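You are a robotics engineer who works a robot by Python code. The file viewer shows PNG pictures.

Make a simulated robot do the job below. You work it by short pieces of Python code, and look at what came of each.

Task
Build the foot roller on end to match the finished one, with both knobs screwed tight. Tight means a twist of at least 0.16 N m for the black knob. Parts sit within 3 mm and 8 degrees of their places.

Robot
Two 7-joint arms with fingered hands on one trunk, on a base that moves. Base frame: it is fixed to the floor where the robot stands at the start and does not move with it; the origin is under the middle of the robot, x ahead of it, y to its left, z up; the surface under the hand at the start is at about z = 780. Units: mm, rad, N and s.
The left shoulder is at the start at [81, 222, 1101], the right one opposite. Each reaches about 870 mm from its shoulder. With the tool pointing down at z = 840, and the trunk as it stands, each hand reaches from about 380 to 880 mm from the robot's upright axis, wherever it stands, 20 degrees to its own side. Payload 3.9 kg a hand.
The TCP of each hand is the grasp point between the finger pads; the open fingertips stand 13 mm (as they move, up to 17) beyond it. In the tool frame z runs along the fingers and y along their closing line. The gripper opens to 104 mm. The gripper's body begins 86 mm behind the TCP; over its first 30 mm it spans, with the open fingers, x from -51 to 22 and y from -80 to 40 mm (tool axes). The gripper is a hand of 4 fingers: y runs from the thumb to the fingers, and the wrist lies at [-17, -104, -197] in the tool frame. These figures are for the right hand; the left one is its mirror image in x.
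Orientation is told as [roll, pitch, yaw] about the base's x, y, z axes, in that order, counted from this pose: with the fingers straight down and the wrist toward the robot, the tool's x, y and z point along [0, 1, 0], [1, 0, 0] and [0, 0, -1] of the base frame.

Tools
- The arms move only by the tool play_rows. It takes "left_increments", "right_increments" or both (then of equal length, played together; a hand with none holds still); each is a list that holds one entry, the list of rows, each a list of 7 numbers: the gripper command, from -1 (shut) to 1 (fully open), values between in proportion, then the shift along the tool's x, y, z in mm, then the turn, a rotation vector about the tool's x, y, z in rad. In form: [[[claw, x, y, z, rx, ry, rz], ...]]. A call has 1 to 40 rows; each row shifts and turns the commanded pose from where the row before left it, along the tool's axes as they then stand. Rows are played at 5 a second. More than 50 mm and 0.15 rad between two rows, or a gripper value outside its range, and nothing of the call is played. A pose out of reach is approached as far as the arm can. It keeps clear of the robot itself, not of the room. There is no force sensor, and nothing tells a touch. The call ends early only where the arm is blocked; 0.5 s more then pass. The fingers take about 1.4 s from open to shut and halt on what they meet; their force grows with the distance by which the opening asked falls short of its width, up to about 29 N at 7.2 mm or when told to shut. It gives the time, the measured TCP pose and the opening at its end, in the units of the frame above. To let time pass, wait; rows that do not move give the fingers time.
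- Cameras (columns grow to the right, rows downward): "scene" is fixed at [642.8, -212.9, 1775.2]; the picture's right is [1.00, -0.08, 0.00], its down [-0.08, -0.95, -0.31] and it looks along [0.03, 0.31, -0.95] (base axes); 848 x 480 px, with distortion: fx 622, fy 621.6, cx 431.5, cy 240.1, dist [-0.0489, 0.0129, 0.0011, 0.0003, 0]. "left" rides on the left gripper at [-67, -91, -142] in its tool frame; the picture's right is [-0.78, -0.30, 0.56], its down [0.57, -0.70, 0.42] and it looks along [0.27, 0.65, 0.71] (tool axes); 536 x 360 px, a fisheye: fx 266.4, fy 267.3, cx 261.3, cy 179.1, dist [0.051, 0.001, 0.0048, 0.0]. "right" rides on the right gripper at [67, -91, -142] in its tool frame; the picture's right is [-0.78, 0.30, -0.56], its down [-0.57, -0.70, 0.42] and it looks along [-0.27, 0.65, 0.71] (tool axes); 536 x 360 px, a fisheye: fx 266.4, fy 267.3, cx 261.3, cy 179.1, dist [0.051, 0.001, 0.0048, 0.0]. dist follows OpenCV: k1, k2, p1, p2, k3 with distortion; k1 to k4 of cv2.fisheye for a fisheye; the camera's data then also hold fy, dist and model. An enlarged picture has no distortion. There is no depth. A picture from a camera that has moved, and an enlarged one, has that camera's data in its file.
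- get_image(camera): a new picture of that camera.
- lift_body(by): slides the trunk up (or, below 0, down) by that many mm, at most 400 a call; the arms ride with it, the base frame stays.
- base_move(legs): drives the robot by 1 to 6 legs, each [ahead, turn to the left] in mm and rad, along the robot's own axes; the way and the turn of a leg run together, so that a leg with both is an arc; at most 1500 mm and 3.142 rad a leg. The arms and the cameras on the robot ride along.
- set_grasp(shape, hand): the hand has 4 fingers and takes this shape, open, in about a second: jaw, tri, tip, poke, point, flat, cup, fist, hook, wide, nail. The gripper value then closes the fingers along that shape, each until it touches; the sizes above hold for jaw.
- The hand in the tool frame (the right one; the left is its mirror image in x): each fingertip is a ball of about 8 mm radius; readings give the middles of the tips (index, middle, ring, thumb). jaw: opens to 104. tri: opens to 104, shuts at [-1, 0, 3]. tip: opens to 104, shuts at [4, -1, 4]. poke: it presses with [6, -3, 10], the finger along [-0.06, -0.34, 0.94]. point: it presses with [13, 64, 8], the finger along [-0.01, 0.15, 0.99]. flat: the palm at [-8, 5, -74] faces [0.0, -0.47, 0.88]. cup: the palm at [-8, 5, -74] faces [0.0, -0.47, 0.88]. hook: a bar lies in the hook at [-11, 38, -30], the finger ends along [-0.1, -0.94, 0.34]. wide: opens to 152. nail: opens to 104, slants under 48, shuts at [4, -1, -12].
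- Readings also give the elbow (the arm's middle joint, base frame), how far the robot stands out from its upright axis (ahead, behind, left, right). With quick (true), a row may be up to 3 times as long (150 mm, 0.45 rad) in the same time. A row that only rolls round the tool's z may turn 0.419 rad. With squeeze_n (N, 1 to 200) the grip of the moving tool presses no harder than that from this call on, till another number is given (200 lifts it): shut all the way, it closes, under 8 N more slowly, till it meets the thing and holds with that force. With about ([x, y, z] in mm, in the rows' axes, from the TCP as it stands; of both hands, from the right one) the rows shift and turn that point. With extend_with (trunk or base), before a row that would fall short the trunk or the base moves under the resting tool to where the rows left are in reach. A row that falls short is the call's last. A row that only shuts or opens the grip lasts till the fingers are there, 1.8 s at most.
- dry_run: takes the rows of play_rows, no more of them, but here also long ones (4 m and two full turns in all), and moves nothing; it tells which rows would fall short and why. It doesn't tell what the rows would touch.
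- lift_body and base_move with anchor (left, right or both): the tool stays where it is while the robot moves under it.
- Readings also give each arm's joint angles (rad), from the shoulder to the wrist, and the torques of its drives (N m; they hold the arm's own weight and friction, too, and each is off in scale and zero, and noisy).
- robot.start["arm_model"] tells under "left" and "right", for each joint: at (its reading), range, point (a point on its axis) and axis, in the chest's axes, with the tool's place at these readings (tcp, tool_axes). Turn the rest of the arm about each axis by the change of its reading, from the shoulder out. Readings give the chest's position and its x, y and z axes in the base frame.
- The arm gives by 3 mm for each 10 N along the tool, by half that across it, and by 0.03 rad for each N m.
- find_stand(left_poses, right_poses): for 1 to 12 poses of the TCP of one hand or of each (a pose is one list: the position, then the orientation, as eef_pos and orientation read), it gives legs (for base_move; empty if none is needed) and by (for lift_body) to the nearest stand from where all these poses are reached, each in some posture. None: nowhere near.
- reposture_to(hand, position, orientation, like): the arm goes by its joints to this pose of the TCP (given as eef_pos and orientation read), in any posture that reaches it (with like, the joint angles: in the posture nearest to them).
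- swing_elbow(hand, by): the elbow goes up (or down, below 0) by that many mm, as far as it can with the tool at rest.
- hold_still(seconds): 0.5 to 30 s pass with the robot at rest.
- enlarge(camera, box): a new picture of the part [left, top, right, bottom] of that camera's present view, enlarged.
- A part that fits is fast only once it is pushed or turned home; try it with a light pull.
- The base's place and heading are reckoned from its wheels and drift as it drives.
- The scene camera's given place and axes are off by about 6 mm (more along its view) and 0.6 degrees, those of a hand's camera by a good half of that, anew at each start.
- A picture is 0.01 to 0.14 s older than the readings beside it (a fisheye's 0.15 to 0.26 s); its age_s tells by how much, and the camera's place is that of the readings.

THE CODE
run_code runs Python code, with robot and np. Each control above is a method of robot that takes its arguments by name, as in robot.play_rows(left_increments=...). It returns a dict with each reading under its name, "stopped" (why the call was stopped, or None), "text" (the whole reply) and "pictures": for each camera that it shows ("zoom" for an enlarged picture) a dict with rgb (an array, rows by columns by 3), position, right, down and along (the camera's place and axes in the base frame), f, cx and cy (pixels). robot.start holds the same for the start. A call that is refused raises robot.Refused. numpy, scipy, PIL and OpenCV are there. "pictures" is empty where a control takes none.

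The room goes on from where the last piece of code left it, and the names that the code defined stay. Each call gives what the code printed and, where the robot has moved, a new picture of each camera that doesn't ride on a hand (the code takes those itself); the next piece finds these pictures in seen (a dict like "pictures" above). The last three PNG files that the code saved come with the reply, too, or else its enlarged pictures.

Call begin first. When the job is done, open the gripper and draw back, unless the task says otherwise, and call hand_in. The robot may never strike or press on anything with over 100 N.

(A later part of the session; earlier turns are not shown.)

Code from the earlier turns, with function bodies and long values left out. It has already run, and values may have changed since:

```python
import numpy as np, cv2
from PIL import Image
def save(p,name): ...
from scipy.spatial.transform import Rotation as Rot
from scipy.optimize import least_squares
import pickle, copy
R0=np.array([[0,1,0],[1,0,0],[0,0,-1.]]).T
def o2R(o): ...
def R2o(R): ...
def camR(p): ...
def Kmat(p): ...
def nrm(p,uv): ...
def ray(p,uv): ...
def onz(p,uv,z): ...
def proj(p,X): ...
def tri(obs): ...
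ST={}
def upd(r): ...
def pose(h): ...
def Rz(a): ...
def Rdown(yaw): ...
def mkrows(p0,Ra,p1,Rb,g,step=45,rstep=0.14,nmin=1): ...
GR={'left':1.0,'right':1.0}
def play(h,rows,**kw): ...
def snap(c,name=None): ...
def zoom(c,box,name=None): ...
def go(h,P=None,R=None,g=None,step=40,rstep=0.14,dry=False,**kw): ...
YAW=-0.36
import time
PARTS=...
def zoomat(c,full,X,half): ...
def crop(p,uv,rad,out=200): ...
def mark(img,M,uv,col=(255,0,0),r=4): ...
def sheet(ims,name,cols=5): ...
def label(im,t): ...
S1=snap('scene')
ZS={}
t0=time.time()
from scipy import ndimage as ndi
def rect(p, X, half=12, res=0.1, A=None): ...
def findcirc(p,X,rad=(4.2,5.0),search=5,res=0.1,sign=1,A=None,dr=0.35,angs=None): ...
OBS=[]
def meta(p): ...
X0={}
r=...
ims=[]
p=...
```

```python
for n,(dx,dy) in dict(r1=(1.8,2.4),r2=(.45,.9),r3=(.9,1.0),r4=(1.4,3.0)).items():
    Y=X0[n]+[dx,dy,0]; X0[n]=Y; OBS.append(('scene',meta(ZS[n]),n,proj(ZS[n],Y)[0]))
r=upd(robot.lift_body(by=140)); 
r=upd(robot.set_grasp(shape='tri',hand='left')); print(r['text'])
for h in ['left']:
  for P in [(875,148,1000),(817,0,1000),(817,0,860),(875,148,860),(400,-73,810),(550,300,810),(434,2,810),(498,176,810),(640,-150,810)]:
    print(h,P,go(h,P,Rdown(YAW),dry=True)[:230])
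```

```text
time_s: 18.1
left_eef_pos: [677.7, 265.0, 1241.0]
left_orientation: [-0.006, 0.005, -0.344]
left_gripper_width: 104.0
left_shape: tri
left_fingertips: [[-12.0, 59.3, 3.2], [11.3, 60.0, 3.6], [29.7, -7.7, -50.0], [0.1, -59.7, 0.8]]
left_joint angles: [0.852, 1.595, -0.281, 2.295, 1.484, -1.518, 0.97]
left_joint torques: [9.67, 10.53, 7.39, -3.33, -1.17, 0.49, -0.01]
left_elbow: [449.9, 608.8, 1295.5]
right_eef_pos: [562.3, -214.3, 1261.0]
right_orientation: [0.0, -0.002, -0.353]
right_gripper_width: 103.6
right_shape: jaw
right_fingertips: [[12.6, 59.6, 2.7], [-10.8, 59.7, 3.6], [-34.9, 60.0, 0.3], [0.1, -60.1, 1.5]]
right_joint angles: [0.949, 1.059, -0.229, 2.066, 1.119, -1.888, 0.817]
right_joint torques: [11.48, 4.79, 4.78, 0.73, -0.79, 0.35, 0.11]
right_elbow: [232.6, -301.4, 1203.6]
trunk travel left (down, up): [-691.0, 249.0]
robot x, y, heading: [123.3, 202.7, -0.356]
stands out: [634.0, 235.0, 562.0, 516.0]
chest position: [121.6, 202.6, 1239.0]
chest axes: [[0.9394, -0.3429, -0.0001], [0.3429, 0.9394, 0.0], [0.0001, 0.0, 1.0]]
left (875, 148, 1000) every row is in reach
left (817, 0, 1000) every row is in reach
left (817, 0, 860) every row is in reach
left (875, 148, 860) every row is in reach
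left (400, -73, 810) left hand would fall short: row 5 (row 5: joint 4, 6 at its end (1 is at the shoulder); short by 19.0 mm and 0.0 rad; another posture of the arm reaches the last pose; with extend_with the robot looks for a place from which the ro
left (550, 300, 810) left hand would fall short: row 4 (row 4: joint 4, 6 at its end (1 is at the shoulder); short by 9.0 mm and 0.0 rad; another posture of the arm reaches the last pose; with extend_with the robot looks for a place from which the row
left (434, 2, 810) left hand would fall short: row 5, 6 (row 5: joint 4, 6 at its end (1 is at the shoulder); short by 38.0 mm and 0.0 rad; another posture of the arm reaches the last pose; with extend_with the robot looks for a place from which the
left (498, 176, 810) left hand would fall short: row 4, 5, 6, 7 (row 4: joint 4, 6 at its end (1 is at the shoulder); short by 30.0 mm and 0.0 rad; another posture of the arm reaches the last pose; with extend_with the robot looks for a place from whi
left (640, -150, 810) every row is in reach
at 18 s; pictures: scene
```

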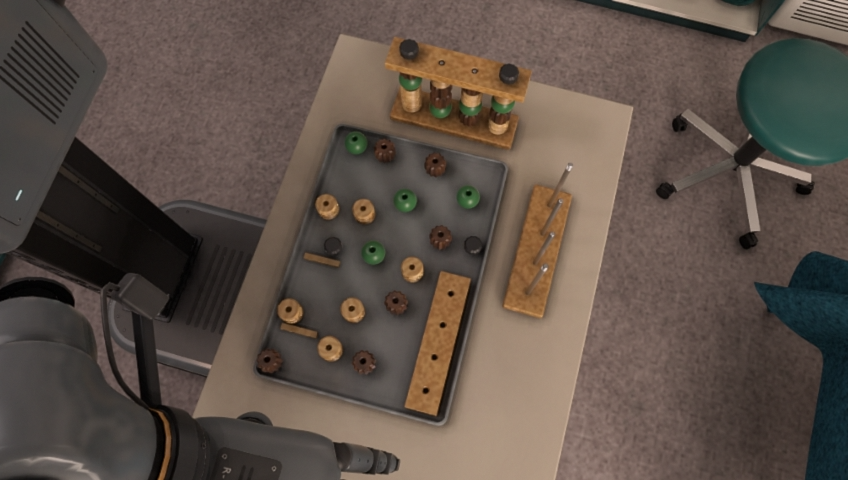

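```python
XP={n:X0[n].copy() for n in X0}
CAL={'left':np.zeros(6),'right':np.zeros(6),'scene':np.zeros(6)}
def fix(p,c):
    q=dict(p); d=CAL[c]; R=camR(p); R2=R@Rot.from_rotvec(d[3:]).as_matrix()
    q['position']=np.array(p['position'],float)+R@d[:3]; q['right'],q['down'],q['along']=R2[:,0],R2[:,1],R2[:,2]; return q
VIEW=0
def calview(h,names,maxang=42,search=9,nmax=8):
    global VIEW
    VIEW+=1
    full=snap(h,f'{h}.png'); ff=fix(full,h); ims=[]; cand=[]
    for n in names:
        d=XP[n]-ff['position']; ang=np.degrees(np.arccos(-d[2]/np.linalg.norm(d))); uv=proj(ff,XP[n])[0]
        off=np.degrees(np.arccos(d@ff['along']/np.linalg.norm(d)))
        if ang<maxang and 25<uv[0]<510 and 25<uv[1]<335 and off<48: cand.append((off,n))
    for off,n in sorted(cand)[:nmax]:
        p=zoomat(h,ff,XP[n],40); pf=fix(p,h)
        Y,r,s,v=findcirc(pf,XP[n],search=search,rad=(4.2,4.8))
        ok=s>0.5
        label(v,f'{VIEW} {n} {s:.2f}'+('' if ok else ' X')); ims.append(v)
        if ok: OBS.append((h,meta(p),n,proj(pf,Y)[0],VIEW))
        print(VIEW,n,(Y-XP[n])[:2],round(r,2),round(s,2))
    return ims
print(go('left',[690,150,1050],Rdown(YAW),dry=True))
go('left',[690,150,1050],Rdown(YAW)); go('left',[660,140,920],Rdown(YAW)); print(ST['left_eef_pos'],ST['left_orientation'],ST['left_joint angles'],ST['left_elbow'])
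ims=calview('left',list(PARTS)); sheet(ims,'s.png')
```

```text
every row is in reach
[660.6, 140.0, 920.6] [0.003, 0.0, -0.361] [0.66, 1.033, -1.082, 2.187, 0.408, -1.29, 1.333] [495.4, 534.9, 1125.7]
1 g3 [-8.85 -2.25] 4.0 0.21
1 d3 [7.3  3.65] 4.0 0.35
1 h1 [6.9  1.05] 4.5 0.95
1 d2 [ 0. -6.] 4.0 0.35
1 l3 [-1.3  -3.25] 4.05 0.21
1 g2 [3.45 7.  ] 4.25 0.19
1 h2 [7.7  3.15] 4.45 0.93
1 d4 [3.95 1.2 ] 4.45 0.32
at 21 s; pictures: scene, left.png, s.png
```

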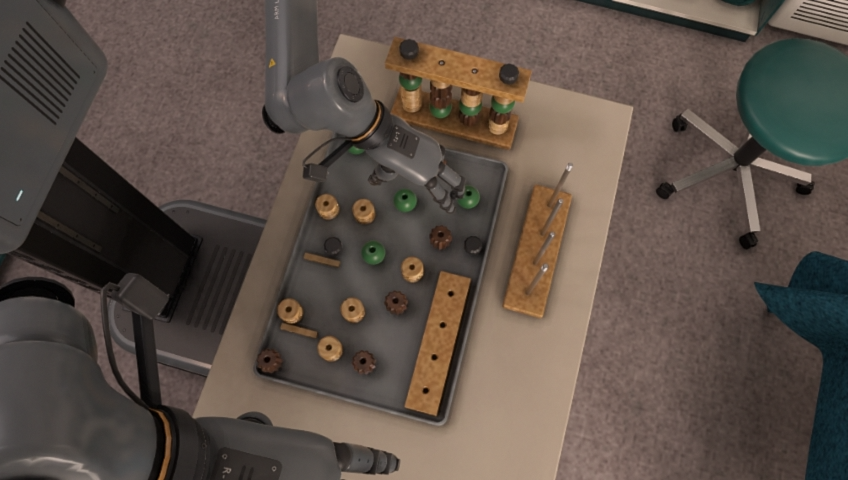

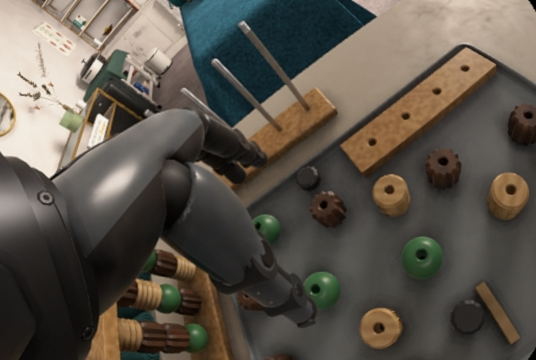

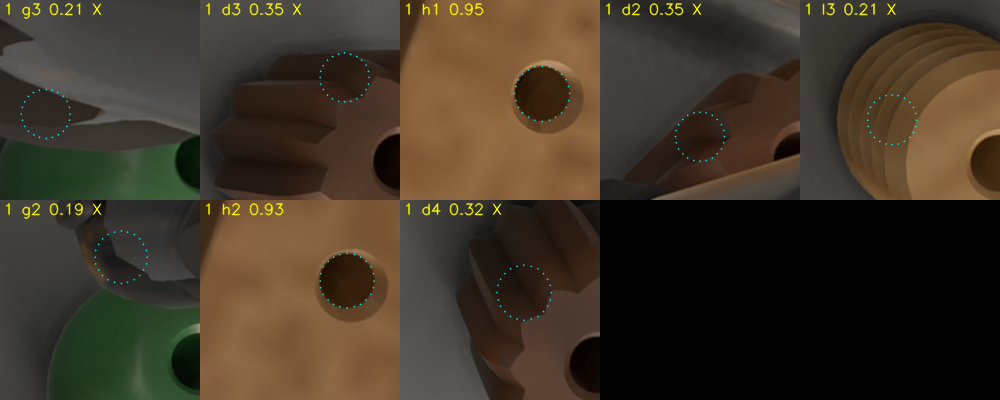

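```python
def BA(verbose=True,tiez=True):
    names=sorted({o[2] for o in OBS}); views=sorted({o[4] for o in OBS if len(o)>4})
    ni={n:i for i,n in enumerate(names)}; vi={v:i for i,v in enumerate(views)}
    cams=['scene','left','right']
    x0=np.r_[np.concatenate([CAL[c] for c in cams]),np.concatenate([XP[n] for n in names]),np.zeros(6*len(views))]
    pos=np.array([o[1]['position'] for o in OBS],float); Rs=np.array([camR(o[1]) for o in OBS])
    dn=np.array([np.r_[nrm(o[1],o[3])[0],1.] for o in OBS]); dn/=np.linalg.norm(dn,axis=1)[:,None]
    ci=np.array([cams.index(o[0]) for o in OBS]); pi=np.array([ni[o[2]] for o in OBS]); vv=np.array([vi[o[4]] if len(o)>4 else -1 for o in OBS])
    def geo(x):
        C=x[:18].reshape(3,6); P=x[18:18+3*len(names)].reshape(-1,3); V=np.vstack([x[18+3*len(names):].reshape(-1,6),np.zeros(6)])
        D=C[ci]+V[vv]
        o=pos+np.einsum('nij,nj->ni',Rs,D[:,:3]); d=np.einsum('nij,nj->ni',Rs,Rot.from_rotvec(D[:,3:]).apply(dn))
        return np.cross(P[pi]-o,d),C,P,V[:-1]
    def res(x):
        e,C,P,V=geo(x)
        r=[e.ravel()/0.15,(C[0]/[15,15,10,.02,.02,.03]),(C[1:]/[3,3,3,.006,.006,.006]).ravel(),(V/[.4,.4,.4,.0015,.0015,.0015]).ravel()]
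        if tiez:
            for grp in (['g1','g2','g3','g4'],['d%d'%i for i in range(1,7)],['l%d'%i for i in range(1,7)],['r1','r4'],['r2','r3']):
                z=np.array([P[ni[n],2] for n in grp if n in ni])
                if len(z): r.append((z-z.mean())/0.15)
        r.append((P[:,2]-[XP[n][2] for n in names])/50)
        return np.concatenate(r)
    s=least_squares(res,x0,loss='soft_l1',f_scale=2,x_scale='jac')
    e,C,P,V=geo(s.x)
    for c,d in zip(cams,C): CAL[c]=d
    for n,p in zip(names,P): XP[n]=p
    en=np.linalg.norm(e,axis=1)
    if verbose:
        for c in cams: print(c,CAL[c][:3],np.degrees(CAL[c][3:]))
        print('rms',np.sqrt((en**2).mean()),'bad',[(OBS[i][2],OBS[i][4:],round(en[i],1)) for i in np.where(en>0.6)[0]])
        for v,d in zip(views,V): print('view',v,d[:3],d[3:]*1000)
    return en
for n in PARTS:
    if n[0]!='h': XP[n]=XP[n]+[16,-10,0]
ims=calview('left',['d3','l3','d4','g4','l2','l4','h1','h2','h3'],nmax=9); sheet(ims,'s.png')
BA()
for n in XP: print(n,XP[n])
```

```text
2 d3 [ 0.65 -0.1 ] 4.6 1.13
2 h1 [6.9  1.05] 4.5 0.95
2 l3 [ 0.2  -0.35] 4.65 0.86
2 h2 [7.65 3.15] 4.45 0.93
2 g4 [-0.15 -0.25] 4.65 0.84
2 d4 [ 0.  -0.6] 4.6 1.07
2 l2 [ 0.05 -0.15] 4.6 0.87
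scene [5.75 1.9  0.35] [-0.31  0.55 -0.1 ]
left [ 0.07  0.16 -0.15] [ 0.    0.04 -0.02]
right [0. 0. 0.] [-0. -0.  0.]
rms 0.009719074780543539 bad []
view 1 [ 0.    0.   -0.01] [0.02 0.03 0.05]
view 2 [-0.    0.    0.01] [-0.01  0.01 -0.07]
g1 [567.46 280.31 812.63]
g2 [645.04 166.89 812.63]
g3 [751.49 164.52 812.63]
g4 [586.82  79.71 812.63]
d1 [616.69 260.96 812.91]
d2 [701.19 227.43 812.91]
d3 [698.74  96.47 812.91]
d4 [618.05  -6.86 812.9 ]
d5 [562.4  -96.76 812.91]
d6 [416.11 -82.44 812.91]
l1 [514.49 165.75 812.84]
l2 [575.16 152.04 812.85]
l3 [648.31  45.7  812.84]
l4 [548.99 -13.55 812.84]
l5 [449.83  -7.   812.84]
l6 [510.91 -71.63 812.84]
h1 [707.22   1.34 794.61]
h2 [689.61 -48.07 794.78]
h3 [671.79 -99.48 810.  ]
h4 [ 654.46 -148.22  810.  ]
r1 [889.49 143.59 950.  ]
r2 [866.9   89.07 950.  ]
r3 [847.98  40.31 950.  ]
r4 [831.91  -5.02 950.  ]
at 21 s; pictures: left.png, s.png
```

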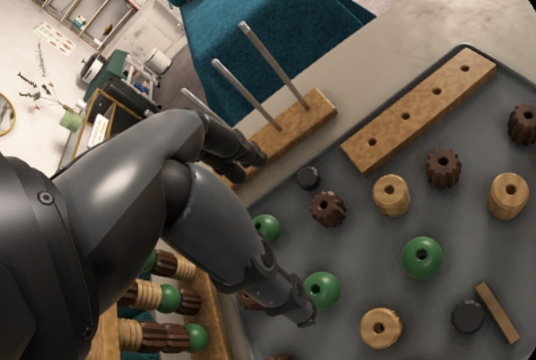

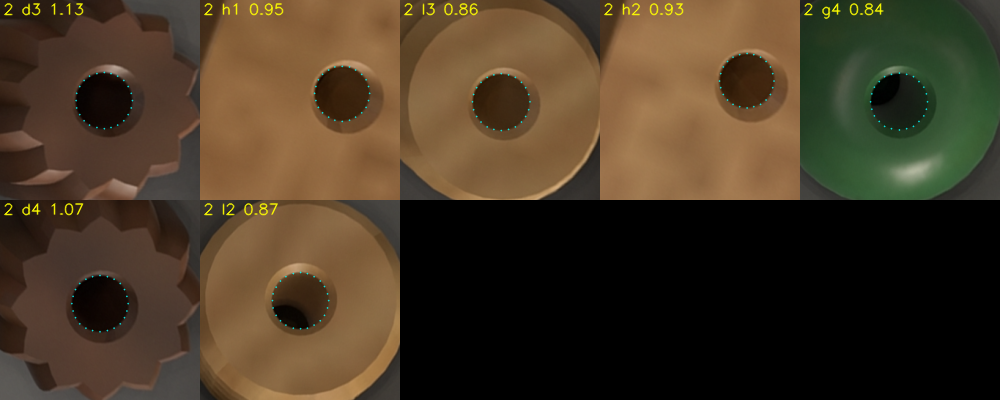

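```python
for n in ['h3','h4']: XP[n][2]=794.7
def Rt(yaw,ax,ang): return Rz(yaw)@Rot.from_euler(ax,ang).as_matrix()@R0
ims=[]
for P,R in [((640,-20,920),Rdown(YAW)),((600,-20,920),Rdown(-1.3)),((640,100,930),Rdown(0.35))]:
    t=go('left',P,R,dry=True); print(t)
    if t.startswith('every'):
        go('left',P,R); print(ST['left_eef_pos'],ST['left_joint angles'])
        ims+=calview('left',list(PARTS),search=6,nmax=9)
sheet(ims,'s.png',7); BA()
```

```text
every row is in reach
[639.2, -16.6, 920.5] [0.908, 0.534, -1.204, 1.82, 0.391, -1.45, 1.408]
3 h1 [2.35 4.4 ] 4.8 0.91
3 h2 [2.45 4.15] 4.8 0.95
3 h3 [2.95 5.8 ] 4.8 0.94
3 l3 [-0.35 -4.9 ] 4.25 0.2
3 d4 [2.1  4.25] 4.55 1.03
3 d3 [2.35 4.75] 4.55 1.06
3 h4 [2.65 4.8 ] 4.8 0.9
3 d5 [1.9  3.85] 4.6 0.99
3 l4 [1.7  4.25] 4.55 0.93
every row is in reach
[600.8, -21.9, 920.2] [0.981, 0.757, -1.253, 1.934, 0.846, -0.89, 0.515]
4 h3 [-4.15  2.9 ] 4.8 0.9
4 h2 [ 6.35 -1.75] 4.7 0.23
4 d5 [-4.85  2.95] 4.6 1.06
4 d4 [-3.35  2.65] 4.55 1.08
4 h1 [-3.45  1.05] 4.75 0.9
4 l6 [-4.7  4. ] 4.6 0.87
4 l4 [-3.6   3.75] 4.6 0.86
4 d6 [-5.45  5.6 ] 4.55 1.07
4 l5 [-3.75  5.55] 4.55 0.83
every row is in reach
[638.8, 101.1, 929.9] [0.735, 0.595, -1.079, 1.984, 0.325, -1.958, 1.892]
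5 d3 [5.6  6.35] 4.5 0.19
5 g2 [2.05 0.3 ] 5.0 0.32
5 l3 [6.35 6.1 ] 4.0 0.25
5 h1 [6.35 5.75] 4.7 0.13
5 l2 [3.5 3.5] 4.6 0.77
5 g4 [6.35 3.35] 4.2 0.58
5 d4 [-4.6 -0.7] 4.0 0.42
5 h2 [ 2.3  -1.05] 4.0 0.13
scene [ 12.2  -10.05  18.27] [-0.52  0.06 -0.21]
left [-4.96  3.1   0.71] [-0.37  0.06 -0.14]
right [-0. -0. -0.] [-0.  0. -0.]
rms 0.25312170818211105 bad [('l2', (5,), np.float64(0.6)), ('g4', (5,), np.float64(1.6))]
view 1 [-0.07 -0.1   0.01] [ 0.41 -0.28 -0.21]
view 2 [-0.23 -0.1  -0.12] [ 0.5  -0.31  0.23]
view 3 [0.39 0.04 0.13] [0.76 2.6  1.01]
view 4 [-0.16 -0.01 -0.13] [-9.17 -3.96 -9.43]
view 5 [0.02 0.23 0.13] [0.9  1.16 2.13]
at 27 s; pictures: scene, left.png, s.png
```

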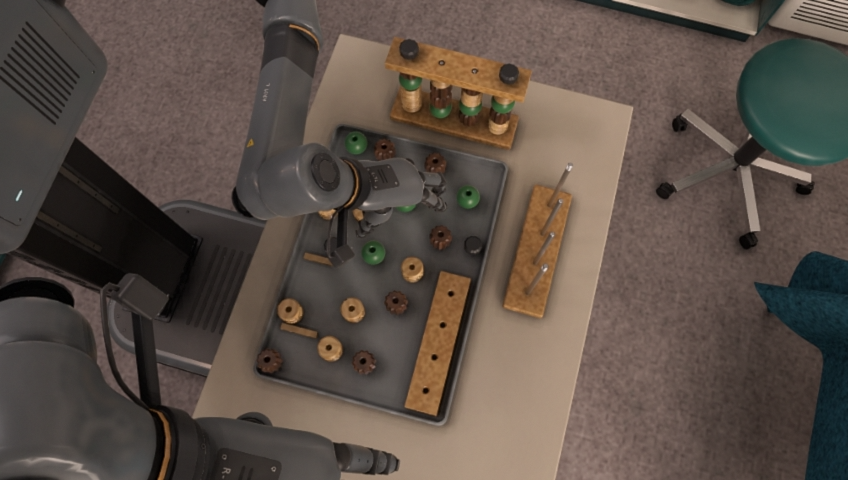

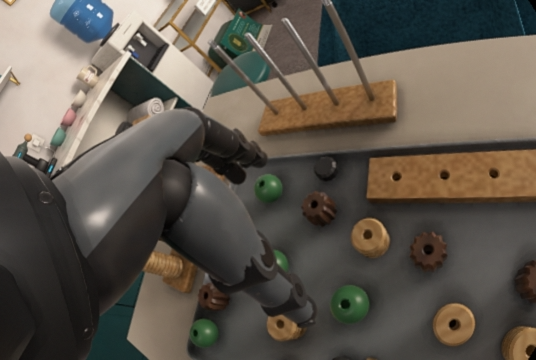

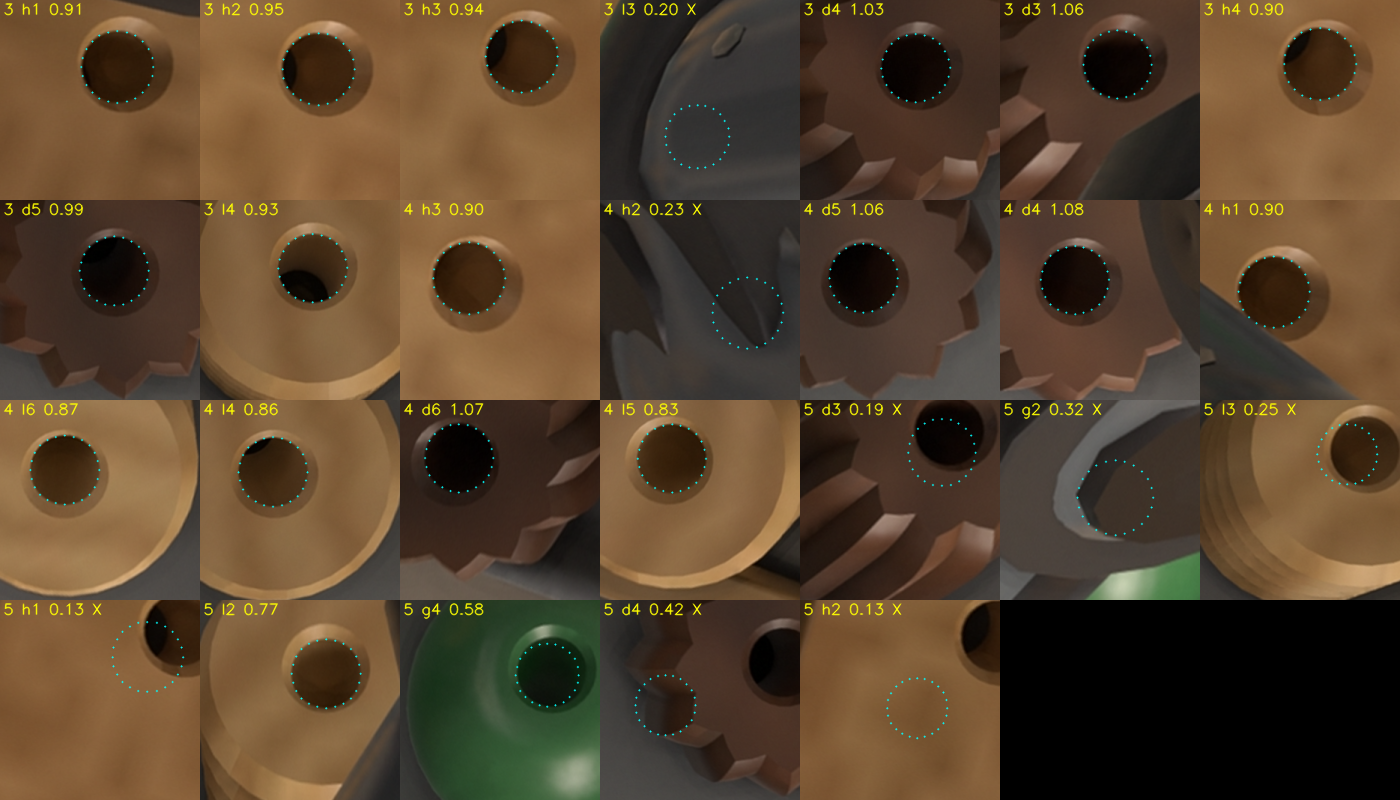

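```python
OBS=[o for o in OBS if not(len(o)>4 and o[4]==5)]
print(ST['left_eef_pos'],ST['left_orientation'],ST['chest position'],ST['chest axes'])
ims=calview('left',['d3','l3','d4','g4','l2','h1','h2'],search=12)
upd(robot.hold_still(seconds=1.5))
print(ST['left_eef_pos'],ST['left_orientation'],ST['chest position'],ST['chest axes'])
ims+=calview('left',['d3','l3','h2'],search=12)
sheet(ims,'s.png',5); BA()
```

```text
[638.8, 101.1, 929.9] [0.008, 0.005, 0.358] [122.6, 202.7, 1239.2] [[0.9394, -0.3429, -0.0002], [0.3429, 0.9394, 0.0001], [0.0002, -0.0002, 1.0]]
6 d3 [2.   5.65] 4.45 1.04
6 l3 [4.15 3.05] 4.5 0.84
6 h1 [6.3 5.9] 4.65 0.96
6 l2 [-0.7   0.05] 4.5 0.77
6 g4 [2.25 0.3 ] 4.5 0.8
6 d4 [6.7  1.55] 4.45 0.96
6 h2 [8.55 5.  ] 4.65 0.97
[639.6, 99.1, 930.0] [0.011, 0.003, 0.353] [122.5, 202.7, 1239.2] [[0.9394, -0.3429, -0.0002], [0.3429, 0.9394, 0.0001], [0.0001, -0.0001, 1.0]]
7 d3 [ 0.65 -0.95] 4.45 1.04
7 l3 [ 0.35 -1.35] 4.5 0.84
7 h2 [ 0.8  -1.75] 4.7 0.97
scene [14.27 -7.03 19.07] [-0.29  0.   -0.25]
left [-6.72  3.19  0.75] [-0.24  0.08 -0.21]
right [ 0. -0.  0.] [ 0.  0. -0.]
rms 0.1290465011171401 bad []
view 1 [-0.08 -0.09  0.03] [ 0.28 -0.4  -0.45]
view 2 [-0.21 -0.17 -0.07] [ 0.03 -0.34 -0.5 ]
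view 3 [ 0.43 -0.07  0.27] [-0.    1.33  0.21]
view 4 [-0.14  0.03 -0.26] [-13.15  -4.6   -8.19]
view 6 [-0.1   0.25 -0.94] [ 9.4  23.55 37.16]
view 7 [0.07 0.11 1.11] [-0.49 -0.9   0.34]
at 29 s; pictures: scene, left.png, s.png
```

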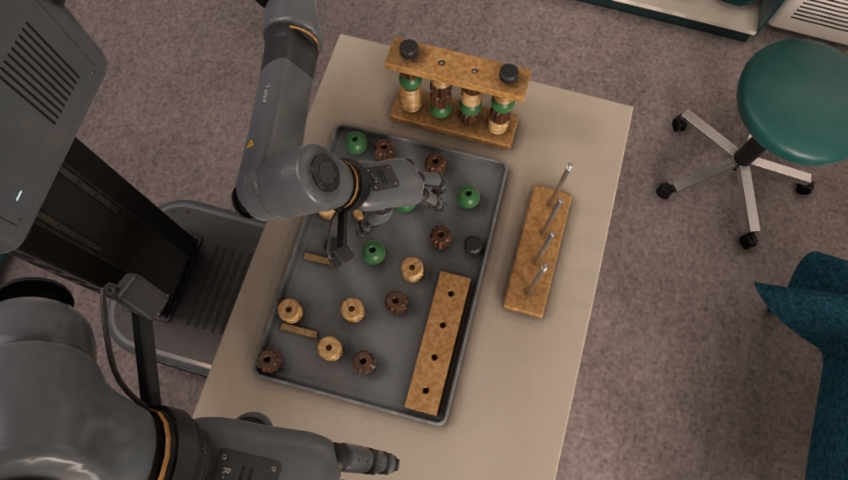

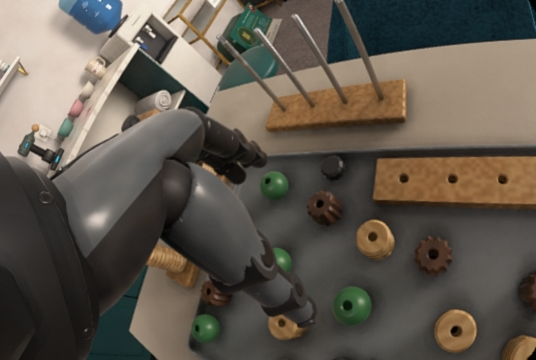

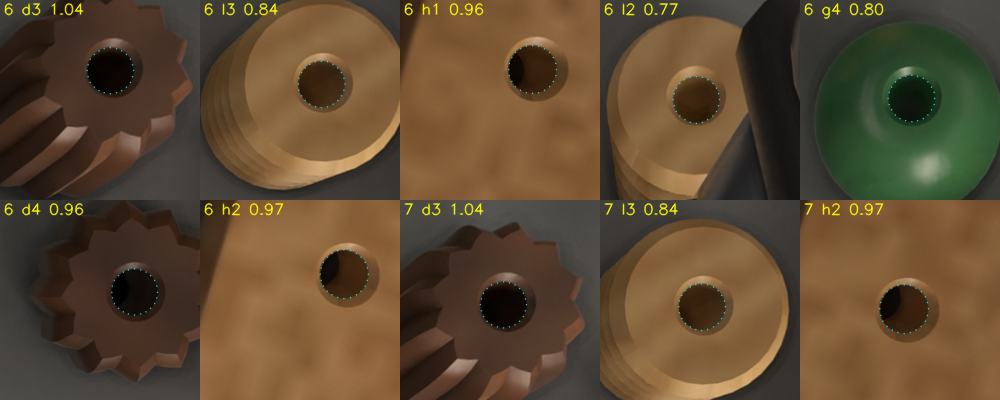

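```python
OBS=[o for o in OBS if not(len(o)>4 and o[4]<7)]
def settle(s=0.8): return upd(robot.hold_still(seconds=s))
ims=calview('left',['h1','d4','g4','l4'],search=6); 
OBS=[o if not(len(o)>4 and o[4]==8) else o[:4]+(7,) for o in OBS]
for P,R in [((660,140,920),Rdown(YAW)),((640,-20,920),Rdown(YAW)),((600,-20,920),Rdown(-1.3))]:
    t=go('left',P,R,dry=True); print(t)
    if t.startswith('every'):
        go('left',P,R); settle(1); print(ST['left_eef_pos'],ST['left_orientation'],ST['left_joint angles'])
        ims+=calview('left',list(PARTS),search=7,nmax=9)
sheet(ims,'s.png',8); BA()
```

```text
8 h1 [ 0.15 -0.9 ] 4.65 0.96
8 g4 [-0.6 -0.4] 4.5 0.79
8 d4 [-0.4 -0.9] 4.5 0.97
every row is in reach
[659.8, 141.6, 920.4] [0.0, -0.004, -0.358] [0.651, 1.031, -1.073, 2.189, 0.401, -1.29, 1.333]
9 g3 [1.45 1.05] 4.35 0.7
9 d3 [1.5  1.15] 4.45 1.12
9 d2 [1.4 0.9] 4.65 0.53
9 h1 [1.6  1.05] 4.65 0.95
9 g2 [1.35 1.  ] 4.45 0.92
9 l3 [1.45 1.1 ] 4.5 0.86
9 h2 [1.65 0.95] 4.65 0.93
9 g4 [1.35 1.  ] 4.5 0.84
9 d4 [1.4 0.9] 4.45 1.07
every row is in reach
[640.7, -21.9, 918.1] [-0.004, -0.001, -0.357] [0.904, 0.524, -1.203, 1.806, 0.38, -1.445, 1.408]
10 h2 [ 1.25 -1.25] 4.7 0.96
10 h1 [ 1.55 -0.7 ] 4.7 0.91
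10 h3 [ 1.1  -1.55] 4.7 0.94
10 d4 [ 0.6 -0.8] 4.5 1.03
10 h4 [ 0.75 -1.85] 4.7 0.91
10 l3 [-4.2  6.4] 5.0 0.37
10 d5 [ 0.2 -1.7] 4.5 0.98
10 l4 [-0.05 -0.95] 4.5 0.93
every row is in reach
[600.6, -19.5, 922.4] [-0.001, -0.003, -1.3] [0.972, 0.766, -1.237, 1.946, 0.857, -0.902, 0.506]
11 h4 [-0.45 -3.65] 4.65 0.89
11 h3 [-0.25 -3.55] 4.65 0.9
11 d5 [-0.7 -3.9] 4.45 1.07
11 h2 [-6.8 -5.1] 4.0 0.2
11 d4 [-0.35 -3.2 ] 4.5 1.08
11 h1 [ 0.2  -3.15] 4.65 0.91
11 l6 [-1.05 -3.75] 4.5 0.88
11 l4 [-0.8  -3.35] 4.5 0.85
11 d6 [-1.75 -3.95] 4.45 1.09
scene [  9.95 -13.51   2.91] [-0.84  0.31  0.07]
left [-3.5   4.37 -0.14] [0.08 0.19 0.09]
right [-0. -0.  0.] [ 0. -0.  0.]
rms 0.0456598892614768 bad []
view 7 [-0.37  0.13  0.18] [-0.16 -1.02  0.21]
view 9 [-0.05 -0.27 -0.63] [0.84 0.04 0.17]
view 10 [ 0.69 -0.09  0.22] [ 0.21  2.36 -0.81]
view 11 [-0.2  0.3  0.1] [-0.8  -0.75  0.51]
at 36 s; pictures: scene, left.png, s.png
```

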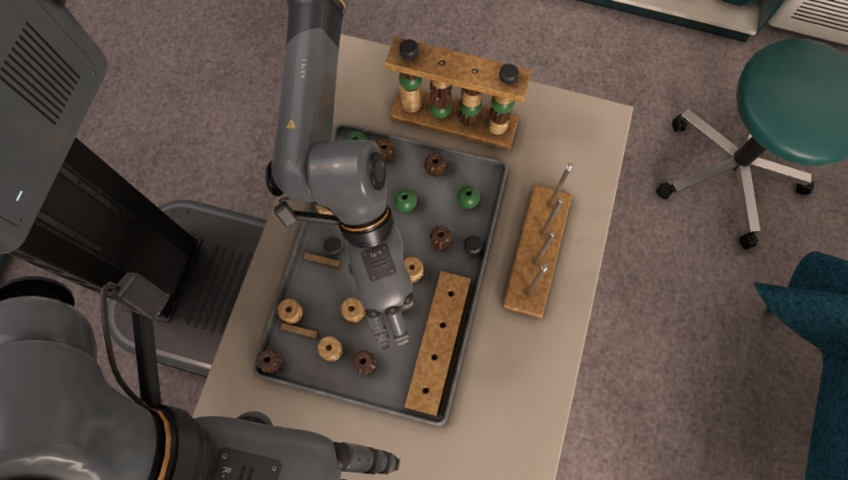

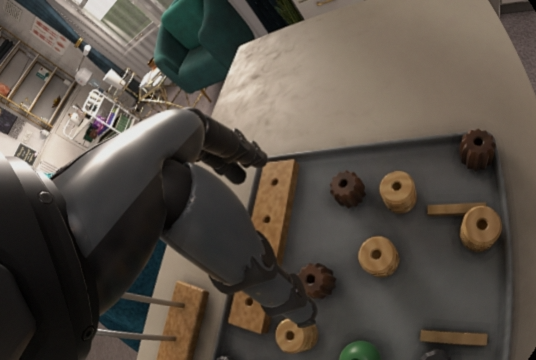

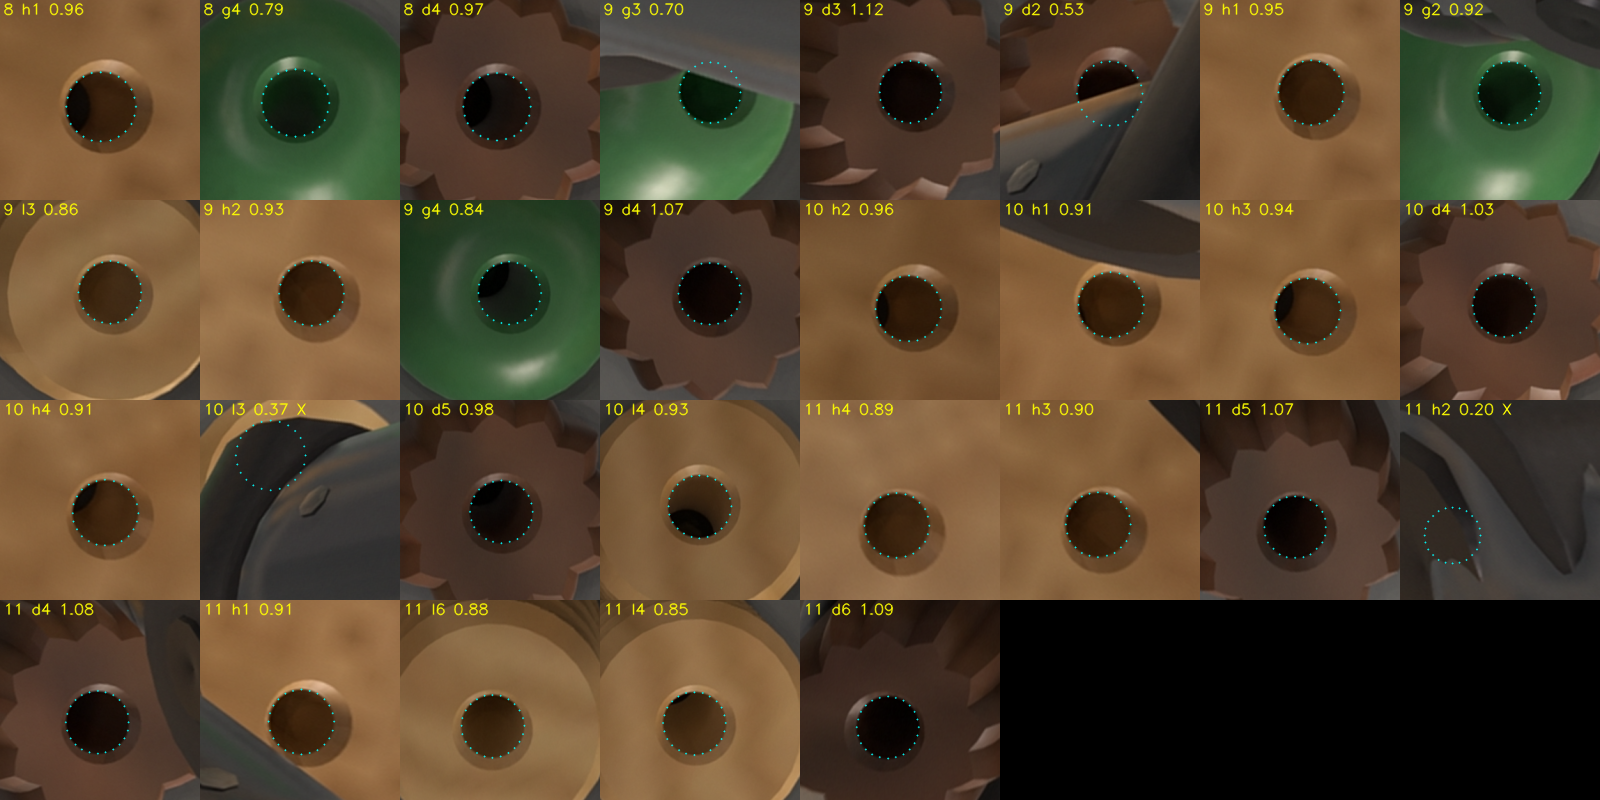

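```python
for n in XP: print(n,XP[n])
RV=[]
def rodview(h,names=('r1','r2','r3','r4')):
    global VIEW
    VIEW+=1
    full=snap(h,f'{h}.png'); ff=fix(full,h); ims=[]
    for n in names:
        p=zoomat(h,ff,XP[n],45); RV.append((h,p,n,VIEW))
        im,_=rect(fix(p,h),XP[n],20,0.2); label(im,f'{len(RV)-1} {n}'); ims.append(im)
    return ims
go('left',[700,30,1030],Rdown(YAW)); ims=[]
for P,R in [((840,50,1030),Rdown(YAW)),((870,150,1030),Rdown(YAW))]:
    t=go('left',P,R,dry=True); print(t)
    if t.startswith('every'):
        go('left',P,R); settle(1); print(ST['left_eef_pos'],ST['left_orientation'],ST['left_joint angles'])
        ims+=rodview('left')
sheet(ims,'s.png',4)
```

```text
g1 [568.78 285.04 815.27]
g2 [645.82 172.2  815.26]
g3 [751.81 169.37 815.27]
g4 [587.66  85.79 815.27]
d1 [617.77 265.68 815.46]
d2 [701.84 232.03 815.47]
d3 [699.23 102.15 815.45]
d4 [618.63  -0.53 815.47]
d5 [562.77 -90.06 815.49]
d6 [416.48 -75.33 815.45]
l1 [515.64 171.61 815.35]
l2 [576.13 157.75 815.35]
l3 [648.86  51.73 815.33]
l4 [549.57  -6.93 815.36]
l5 [450.5   -0.15 815.35]
l6 [511.39 -64.83 815.37]
h1 [707.49   7.39 797.02]
h2 [689.88 -41.88 797.18]
h3 [672.36 -91.29 797.07]
h4 [ 654.69 -140.67  797.09]
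r1 [890.37 150.16 950.  ]
r2 [867.9   96.04 950.  ]
r3 [849.06  47.56 950.  ]
r4 [833.04   2.43 950.  ]
every row is in reach
[839.4, 49.9, 1030.7] [-0.003, 0.001, -0.361] [1.169, 0.717, -1.047, 1.452, 0.817, -1.227, 0.979]
every row is in reach
[869.0, 149.8, 1031.5] [0.002, -0.002, -0.361] [1.066, 0.942, -0.977, 1.543, 0.908, -1.148, 0.843]
at 43 s; pictures: scene, left.png, s.png
```

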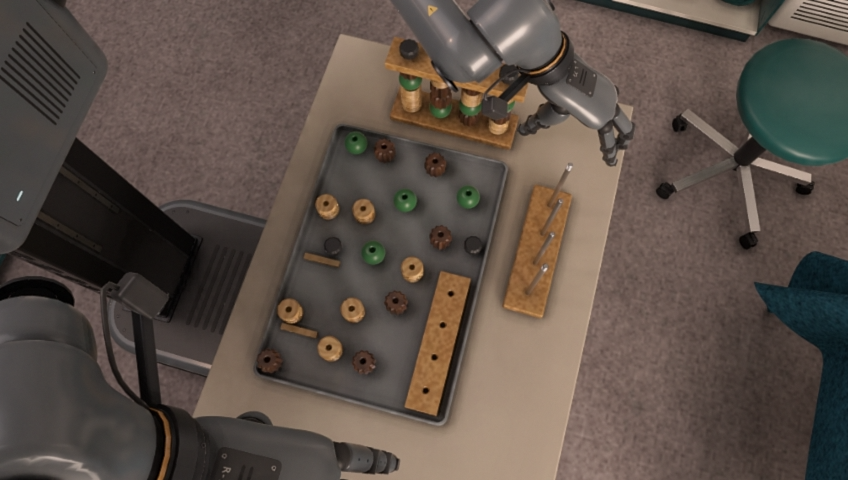

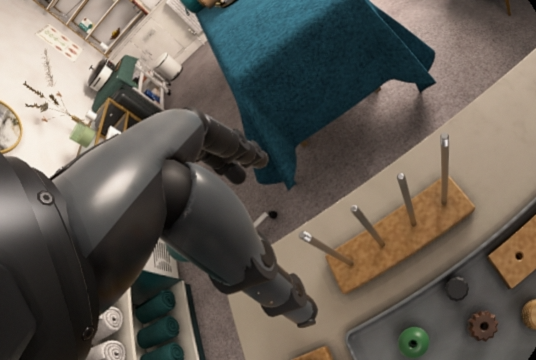

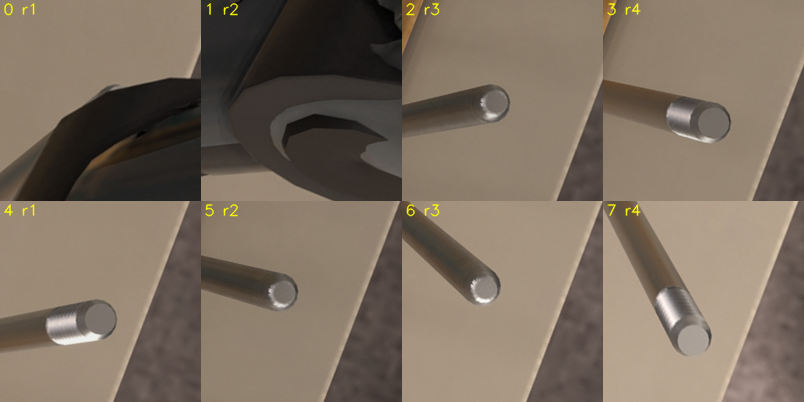

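```python
def findtip(p,X,r,search=1.0,res=0.05):
    im,A=rect(p,X,search+r+2.5,res); n=im.shape[0]; c0=(n-1)/2
    F=im.astype(float); col=F[int(c0)-10:int(c0)+11,int(c0)-10:int(c0)+11].reshape(-1,3).mean(0)
    D=np.linalg.norm(ndi.gaussian_filter(F,(1.5,1.5,0))-col,axis=2); D=np.minimum(D,25)/25
    th=np.linspace(0,2*np.pi,60,endpoint=False); g=np.arange(-search,search+.01,.05); gx,gy=np.meshgrid(g,g); best=(-9,)
    for rr in np.arange(r-.2,r+.21,.05):
        f=lambda q: ndi.map_coordinates(D,[c0+(gy[...,None]+q*np.sin(th))/res,c0+(gx[...,None]+q*np.cos(th))/res],order=1).mean(-1)
        s=f(rr+.2)-f(rr-.2); i=np.unravel_index(s.argmax(),s.shape)
        if s[i]>best[0]: best=(s[i],gx[i],gy[i],rr)
    s,cx,cy,rr=best; vis=im.copy()
    for t in th[::3]: cv2.circle(vis,(int(round(c0+(cx+rr*np.cos(t))/res)),int(round(c0+(cy+rr*np.sin(t))/res))),1,(0,255,255),-1)
    return np.array(X)+cx*A[:,0]+cy*A[:,1],rr,s,cv2.resize(vis,(200,200),interpolation=cv2.INTER_AREA)
TR={'r1':3,'r2':2,'r3':2,'r4':3}
ims=[]
for i,d in {2:(-1.6,-.6),3:(2,-4.5),4:(0,-3.6),5:(-3.6,1.9),6:(-3.2,2.5),7:(-2,-7.8)}.items():
    h,p,n,v=RV[i]; pf=fix(p,h); Y,rr,s,vis=findtip(pf,XP[n]+[d[0],d[1],0],TR[n]); ims.append(vis); print(n,Y-XP[n],rr,s)
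    OBS.append((h,meta(p),n,proj(pf,Y)[0],v))
OBS=[o for o in OBS if not(o[0]=='scene' and o[2][0]=='r')]
for n in TR:
    Y,rr,s,vis=findtip(ZS[n],X0[n],TR[n]); ims.append(vis); print(n,Y-X0[n],rr,s); OBS.append(('scene',meta(ZS[n]),n,proj(ZS[n],Y)[0]))
sheet(ims,'s.png'); BA()
for n in TR: print(n,XP[n])
print([np.linalg.norm((XP['r%d'%i]-XP['r%d'%(i+1)])[:2]) for i in (1,2,3)],[np.linalg.norm((XP['h%d'%i]-XP['h%d'%(i+1)])[:2]) for i in (1,2,3)])
```

```text
r3 [-1.05 -0.1   0.  ] 2.2 0.6216423041311078
r4 [ 2.05 -4.6   0.  ] 3.049999999999999 0.889485554042496
r1 [-0.05 -3.5   0.  ] 2.999999999999999 0.8818444137215692
r2 [-3.4  2.   0. ] 2.2 0.671022200113321
r3 [-3.3  2.7  0. ] 2.0500000000000003 0.6999653239270142
r4 [-1.95 -7.8   0.  ] 3.049999999999999 0.7458087287999103
r1 [-0.05 -0.1   0.  ] 2.8999999999999995 0.7256402061244263
r2 [0.5  0.05 0.  ] 2.2 0.6496990332966174
r3 [0.45 0.1  0.  ] 2.2 0.6178280631947102
r4 [0.  0.1 0. ] 2.9499999999999993 0.8415895906344066
scene [ 10.37 -10.57   7.01] [-0.65  0.25 -0.06]
left [-3.74  4.37  0.14] [-0.02  0.12 -0.03]
right [ 0. -0. -0.] [ 0. -0.  0.]
rms 0.049335176532341256 bad []
view 7 [-0.36  0.14  0.13] [-0.23 -0.89  0.33]
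view 9 [ 0.15 -0.41 -1.03] [0.98 0.89 0.06]
view 10 [ 0.57 -0.02  0.31] [ 0.04  1.95 -0.5 ]
view 11 [-0.12  0.33  0.14] [-0.77 -0.75  0.67]
view 12 [ 0.07  0.63 -0.05] [-1.91  0.33  0.36]
view 13 [-0.31 -0.63  0.13] [ 1.88 -1.19 -1.  ]
r1 [885.5  145.64 960.9 ]
r2 [867.57  97.52 947.08]
r3 [848.75  48.99 947.11]
r4 [829.5    0.41 960.89]
[np.float64(51.35039206709307), np.float64(52.04926970219195), np.float64(52.25101472938057)] [np.float64(52.05076347101028), np.float64(52.13552637703437), np.float64(52.15007354020589)]
at 43 s; pictures: s.png
```

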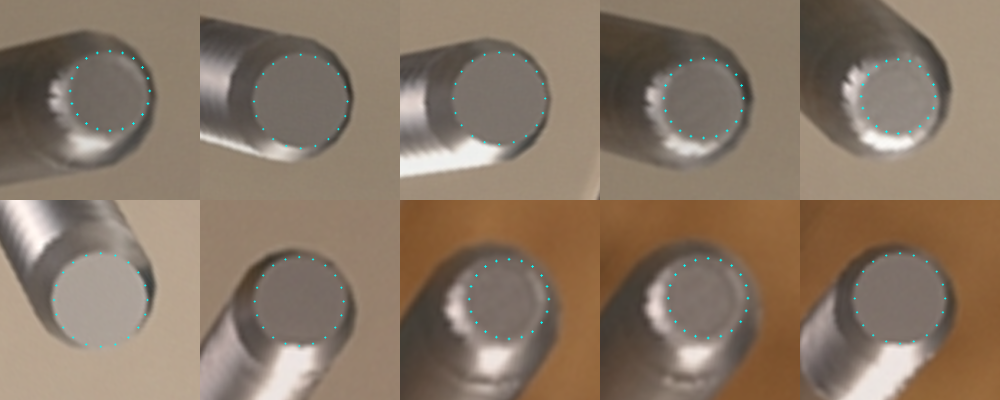

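```python
ims=[]
go('left',[720,80,1030],Rdown(YAW))
for P,R in [((620,90,930),Rt(YAW,'y',0.4)),((620,90,930),Rt(YAW,'x',0.4)),((590,130,930),Rt(YAW,'y',-0.3))]:
    t=go('left',P,R,dry=True); print(t)
    if t.startswith('every'):
        go('left',P,R); settle(1); print(ST['left_eef_pos'],ST['left_orientation'],ST['left_joint angles'])
        ims+=calview('left',list(PARTS),search=5,nmax=7)
sheet(ims,'s.png',7); BA()
for n in XP: print(n,XP[n])
```

```text
every row is in reach
[620.8, 91.5, 930.8] [-0.002, 0.4, -0.361] [0.918, 0.829, -1.084, 1.998, 0.955, -1.522, 1.262]
14 d3 [-0.65 -0.35] 4.5 1.06
14 l3 [-0.5 -0.3] 4.55 0.91
14 h1 [-0.7 -0.1] 4.7 0.99
14 g3 [-1.25 -2.2 ] 4.2 0.14
14 g2 [1.75 3.9 ] 4.25 0.18
14 g4 [-0.35 -0.4 ] 4.5 0.87
14 d4 [-0.3  -0.15] 4.5 0.96
every row is in reach
[620.6, 88.4, 929.2] [0.397, 0.001, -0.364] [1.033, 0.71, -1.417, 2.059, 0.436, -1.77, 1.405]
15 l3 [1.05 0.45] 4.55 0.9
15 h1 [1.3 0.2] 4.75 0.94
15 h2 [0.95 0.05] 4.75 0.94
15 g4 [0.75 0.65] 4.55 0.93
15 d4 [0.85 0.15] 4.55 1.11
15 l2 [0.85 1.15] 4.55 0.84
15 h3 [0.85 0.  ] 4.75 0.91
every row is in reach
[589.2, 130.0, 929.5] [0.008, -0.292, -0.36] [0.75, 1.089, -1.487, 2.377, -0.14, -1.4, 1.744]
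16 g4 [ 0.45 -0.85] 4.55 1.02
16 l2 [ 0.35 -0.65] 4.55 0.86
16 l4 [ 0.5 -1. ] 4.55 0.88
scene [ 11.46 -10.57   7.42] [-0.64  0.16 -0.08]
left [-3.87  4.22 -0.44] [-0.04  0.11 -0.05]
right [ 0. -0.  0.] [-0. -0. -0.]
rms 0.053760103745078565 bad []
view 7 [-0.46  0.17  0.12] [-0.36 -1.13  0.44]
view 9 [ 0.18 -0.55 -1.09] [ 1.11  0.96 -0.07]
view 10 [ 0.48 -0.06  0.34] [ 0.18  1.75 -0.51]
view 11 [-0.2   0.12  0.23] [-0.25 -0.89  0.48]
view 12 [ 0.1   0.64 -0.06] [-1.94  0.43  0.33]
view 13 [-0.19 -0.66  0.12] [ 1.9  -0.77 -1.1 ]
view 14 [-0.19  0.07 -0.41] [ 0.28 -0.71  0.35]
view 15 [0.45 0.03 0.27] [-0.5   1.1  -0.96]
view 16 [-0.17  0.2   0.01] [-0.42 -0.42  0.92]
g1 [567.64 283.89 817.37]
g2 [644.63 171.74 817.37]
g3 [749.95 169.23 817.37]
g4 [587.12  85.59 817.37]
d1 [616.42 264.73 817.6 ]
d2 [700.09 231.39 817.6 ]
d3 [697.92 102.21 817.58]
d4 [618.22  -0.14 817.61]
d5 [563.04 -89.26 817.62]
d6 [417.67 -75.09 817.59]
l1 [515.23 170.78 817.53]
l2 [575.4  157.21 817.53]
l3 [648.04  51.92 817.5 ]
l4 [549.63  -6.71 817.54]
l5 [451.17  -0.26 817.53]
l6 [511.91 -64.35 817.54]
h1 [706.37   8.07 799.42]
h2 [689.06 -40.95 799.55]
h3 [671.84 -90.06 799.4 ]
h4 [ 654.46 -139.16  799.46]
r1 [884.82 145.45 961.72]
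r2 [866.95  97.4  947.92]
r3 [848.21  48.95 947.95]
r4 [829.04   0.43 961.71]
at 51 s; pictures: scene, left.png, s.png
```

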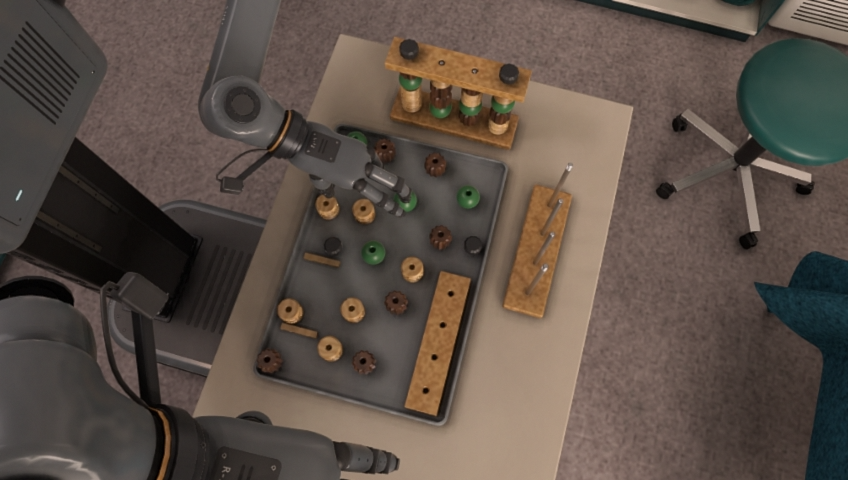

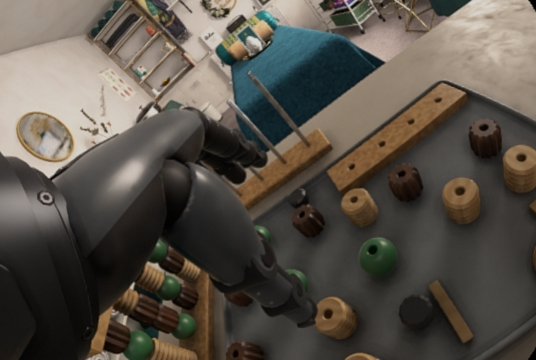

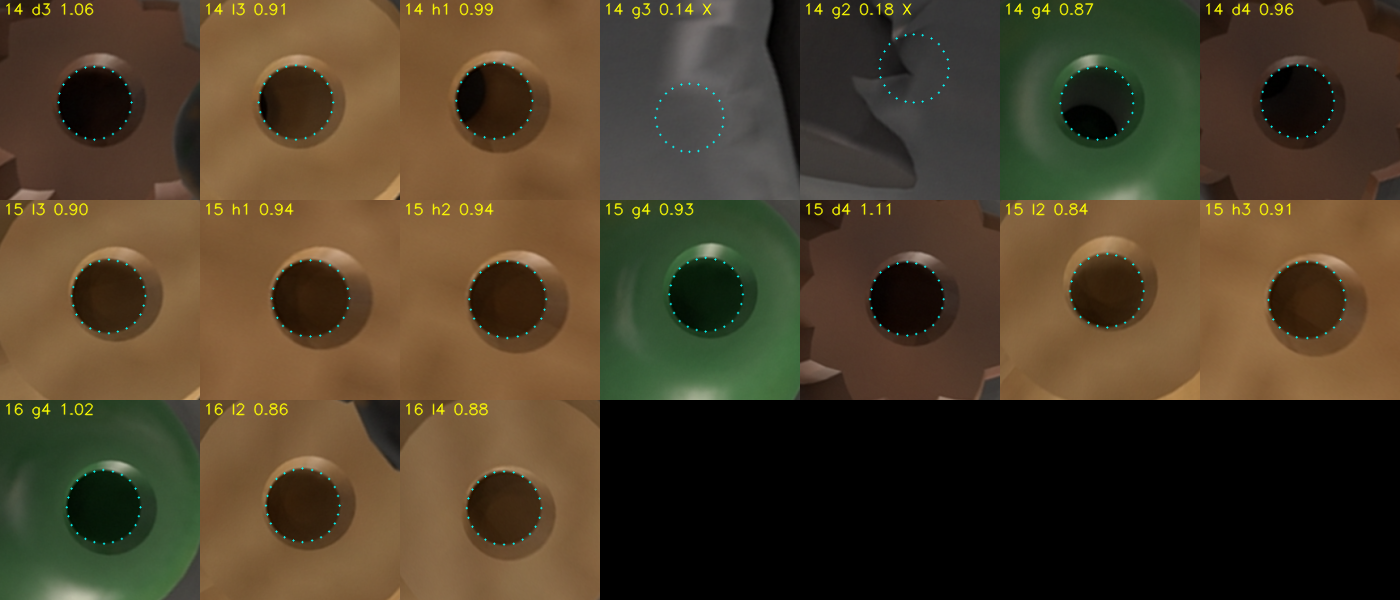

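```python
go('left',[620,90,950],Rdown(YAW)); 
def grip(h,g,n=1,**kw):
    GR[h]=g; return play(h,[[float(g),0,0,0,0,0,0]]*n,**kw)
for g in [0.5,0.2,0.0,-0.15,-0.3,-0.45,-0.6]:
    grip('left',g); settle(0.5); print(g,ST['left_gripper_width'],ST['left_fingertips'],ST['left_eef_pos'])
grip('left',-0.3); settle(0.5); snap('left','left.png')
pickle.dump((OBS,CAL,XP),open('cal.pkl','wb'))
```

```text
0.5 77.6 [[-11.0, 45.2, 3.9], [10.7, 47.1, 3.7], [30.2, -6.7, -54.3], [0.5, -48.5, 2.0]] [619.7, 90.1, 950.4]
0.2 61.9 [[-10.5, 37.3, 4.2], [11.0, 39.3, 4.3], [29.6, -7.3, -52.9], [0.6, -40.4, 3.0]] [619.7, 90.0, 950.4]
0.0 51.4 [[-10.4, 34.1, 4.2], [11.6, 33.2, 4.2], [29.2, -6.7, -53.8], [-0.6, -34.9, 2.8]] [619.7, 90.0, 950.4]
-0.15 43.9 [[-9.2, 30.1, 4.2], [11.1, 30.4, 4.5], [29.2, -6.7, -53.8], [0.4, -31.0, 2.7]] [619.7, 90.0, 950.4]
-0.3 36.0 [[-9.0, 26.5, 4.1], [10.7, 25.8, 4.1], [29.2, -6.7, -53.8], [0.9, -27.0, 2.8]] [619.7, 90.0, 950.4]
-0.45 28.0 [[-8.3, 22.1, 4.2], [10.6, 21.8, 4.9], [29.2, -6.7, -53.8], [0.3, -23.4, 3.1]] [619.7, 90.0, 950.4]
-0.6 20.4 [[-7.7, 17.9, 3.4], [11.8, 18.3, 4.6], [29.9, -7.1, -53.7], [0.3, -19.8, 3.5]] [619.7, 90.0, 950.4]
at 64 s; pictures: scene, left.png
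```

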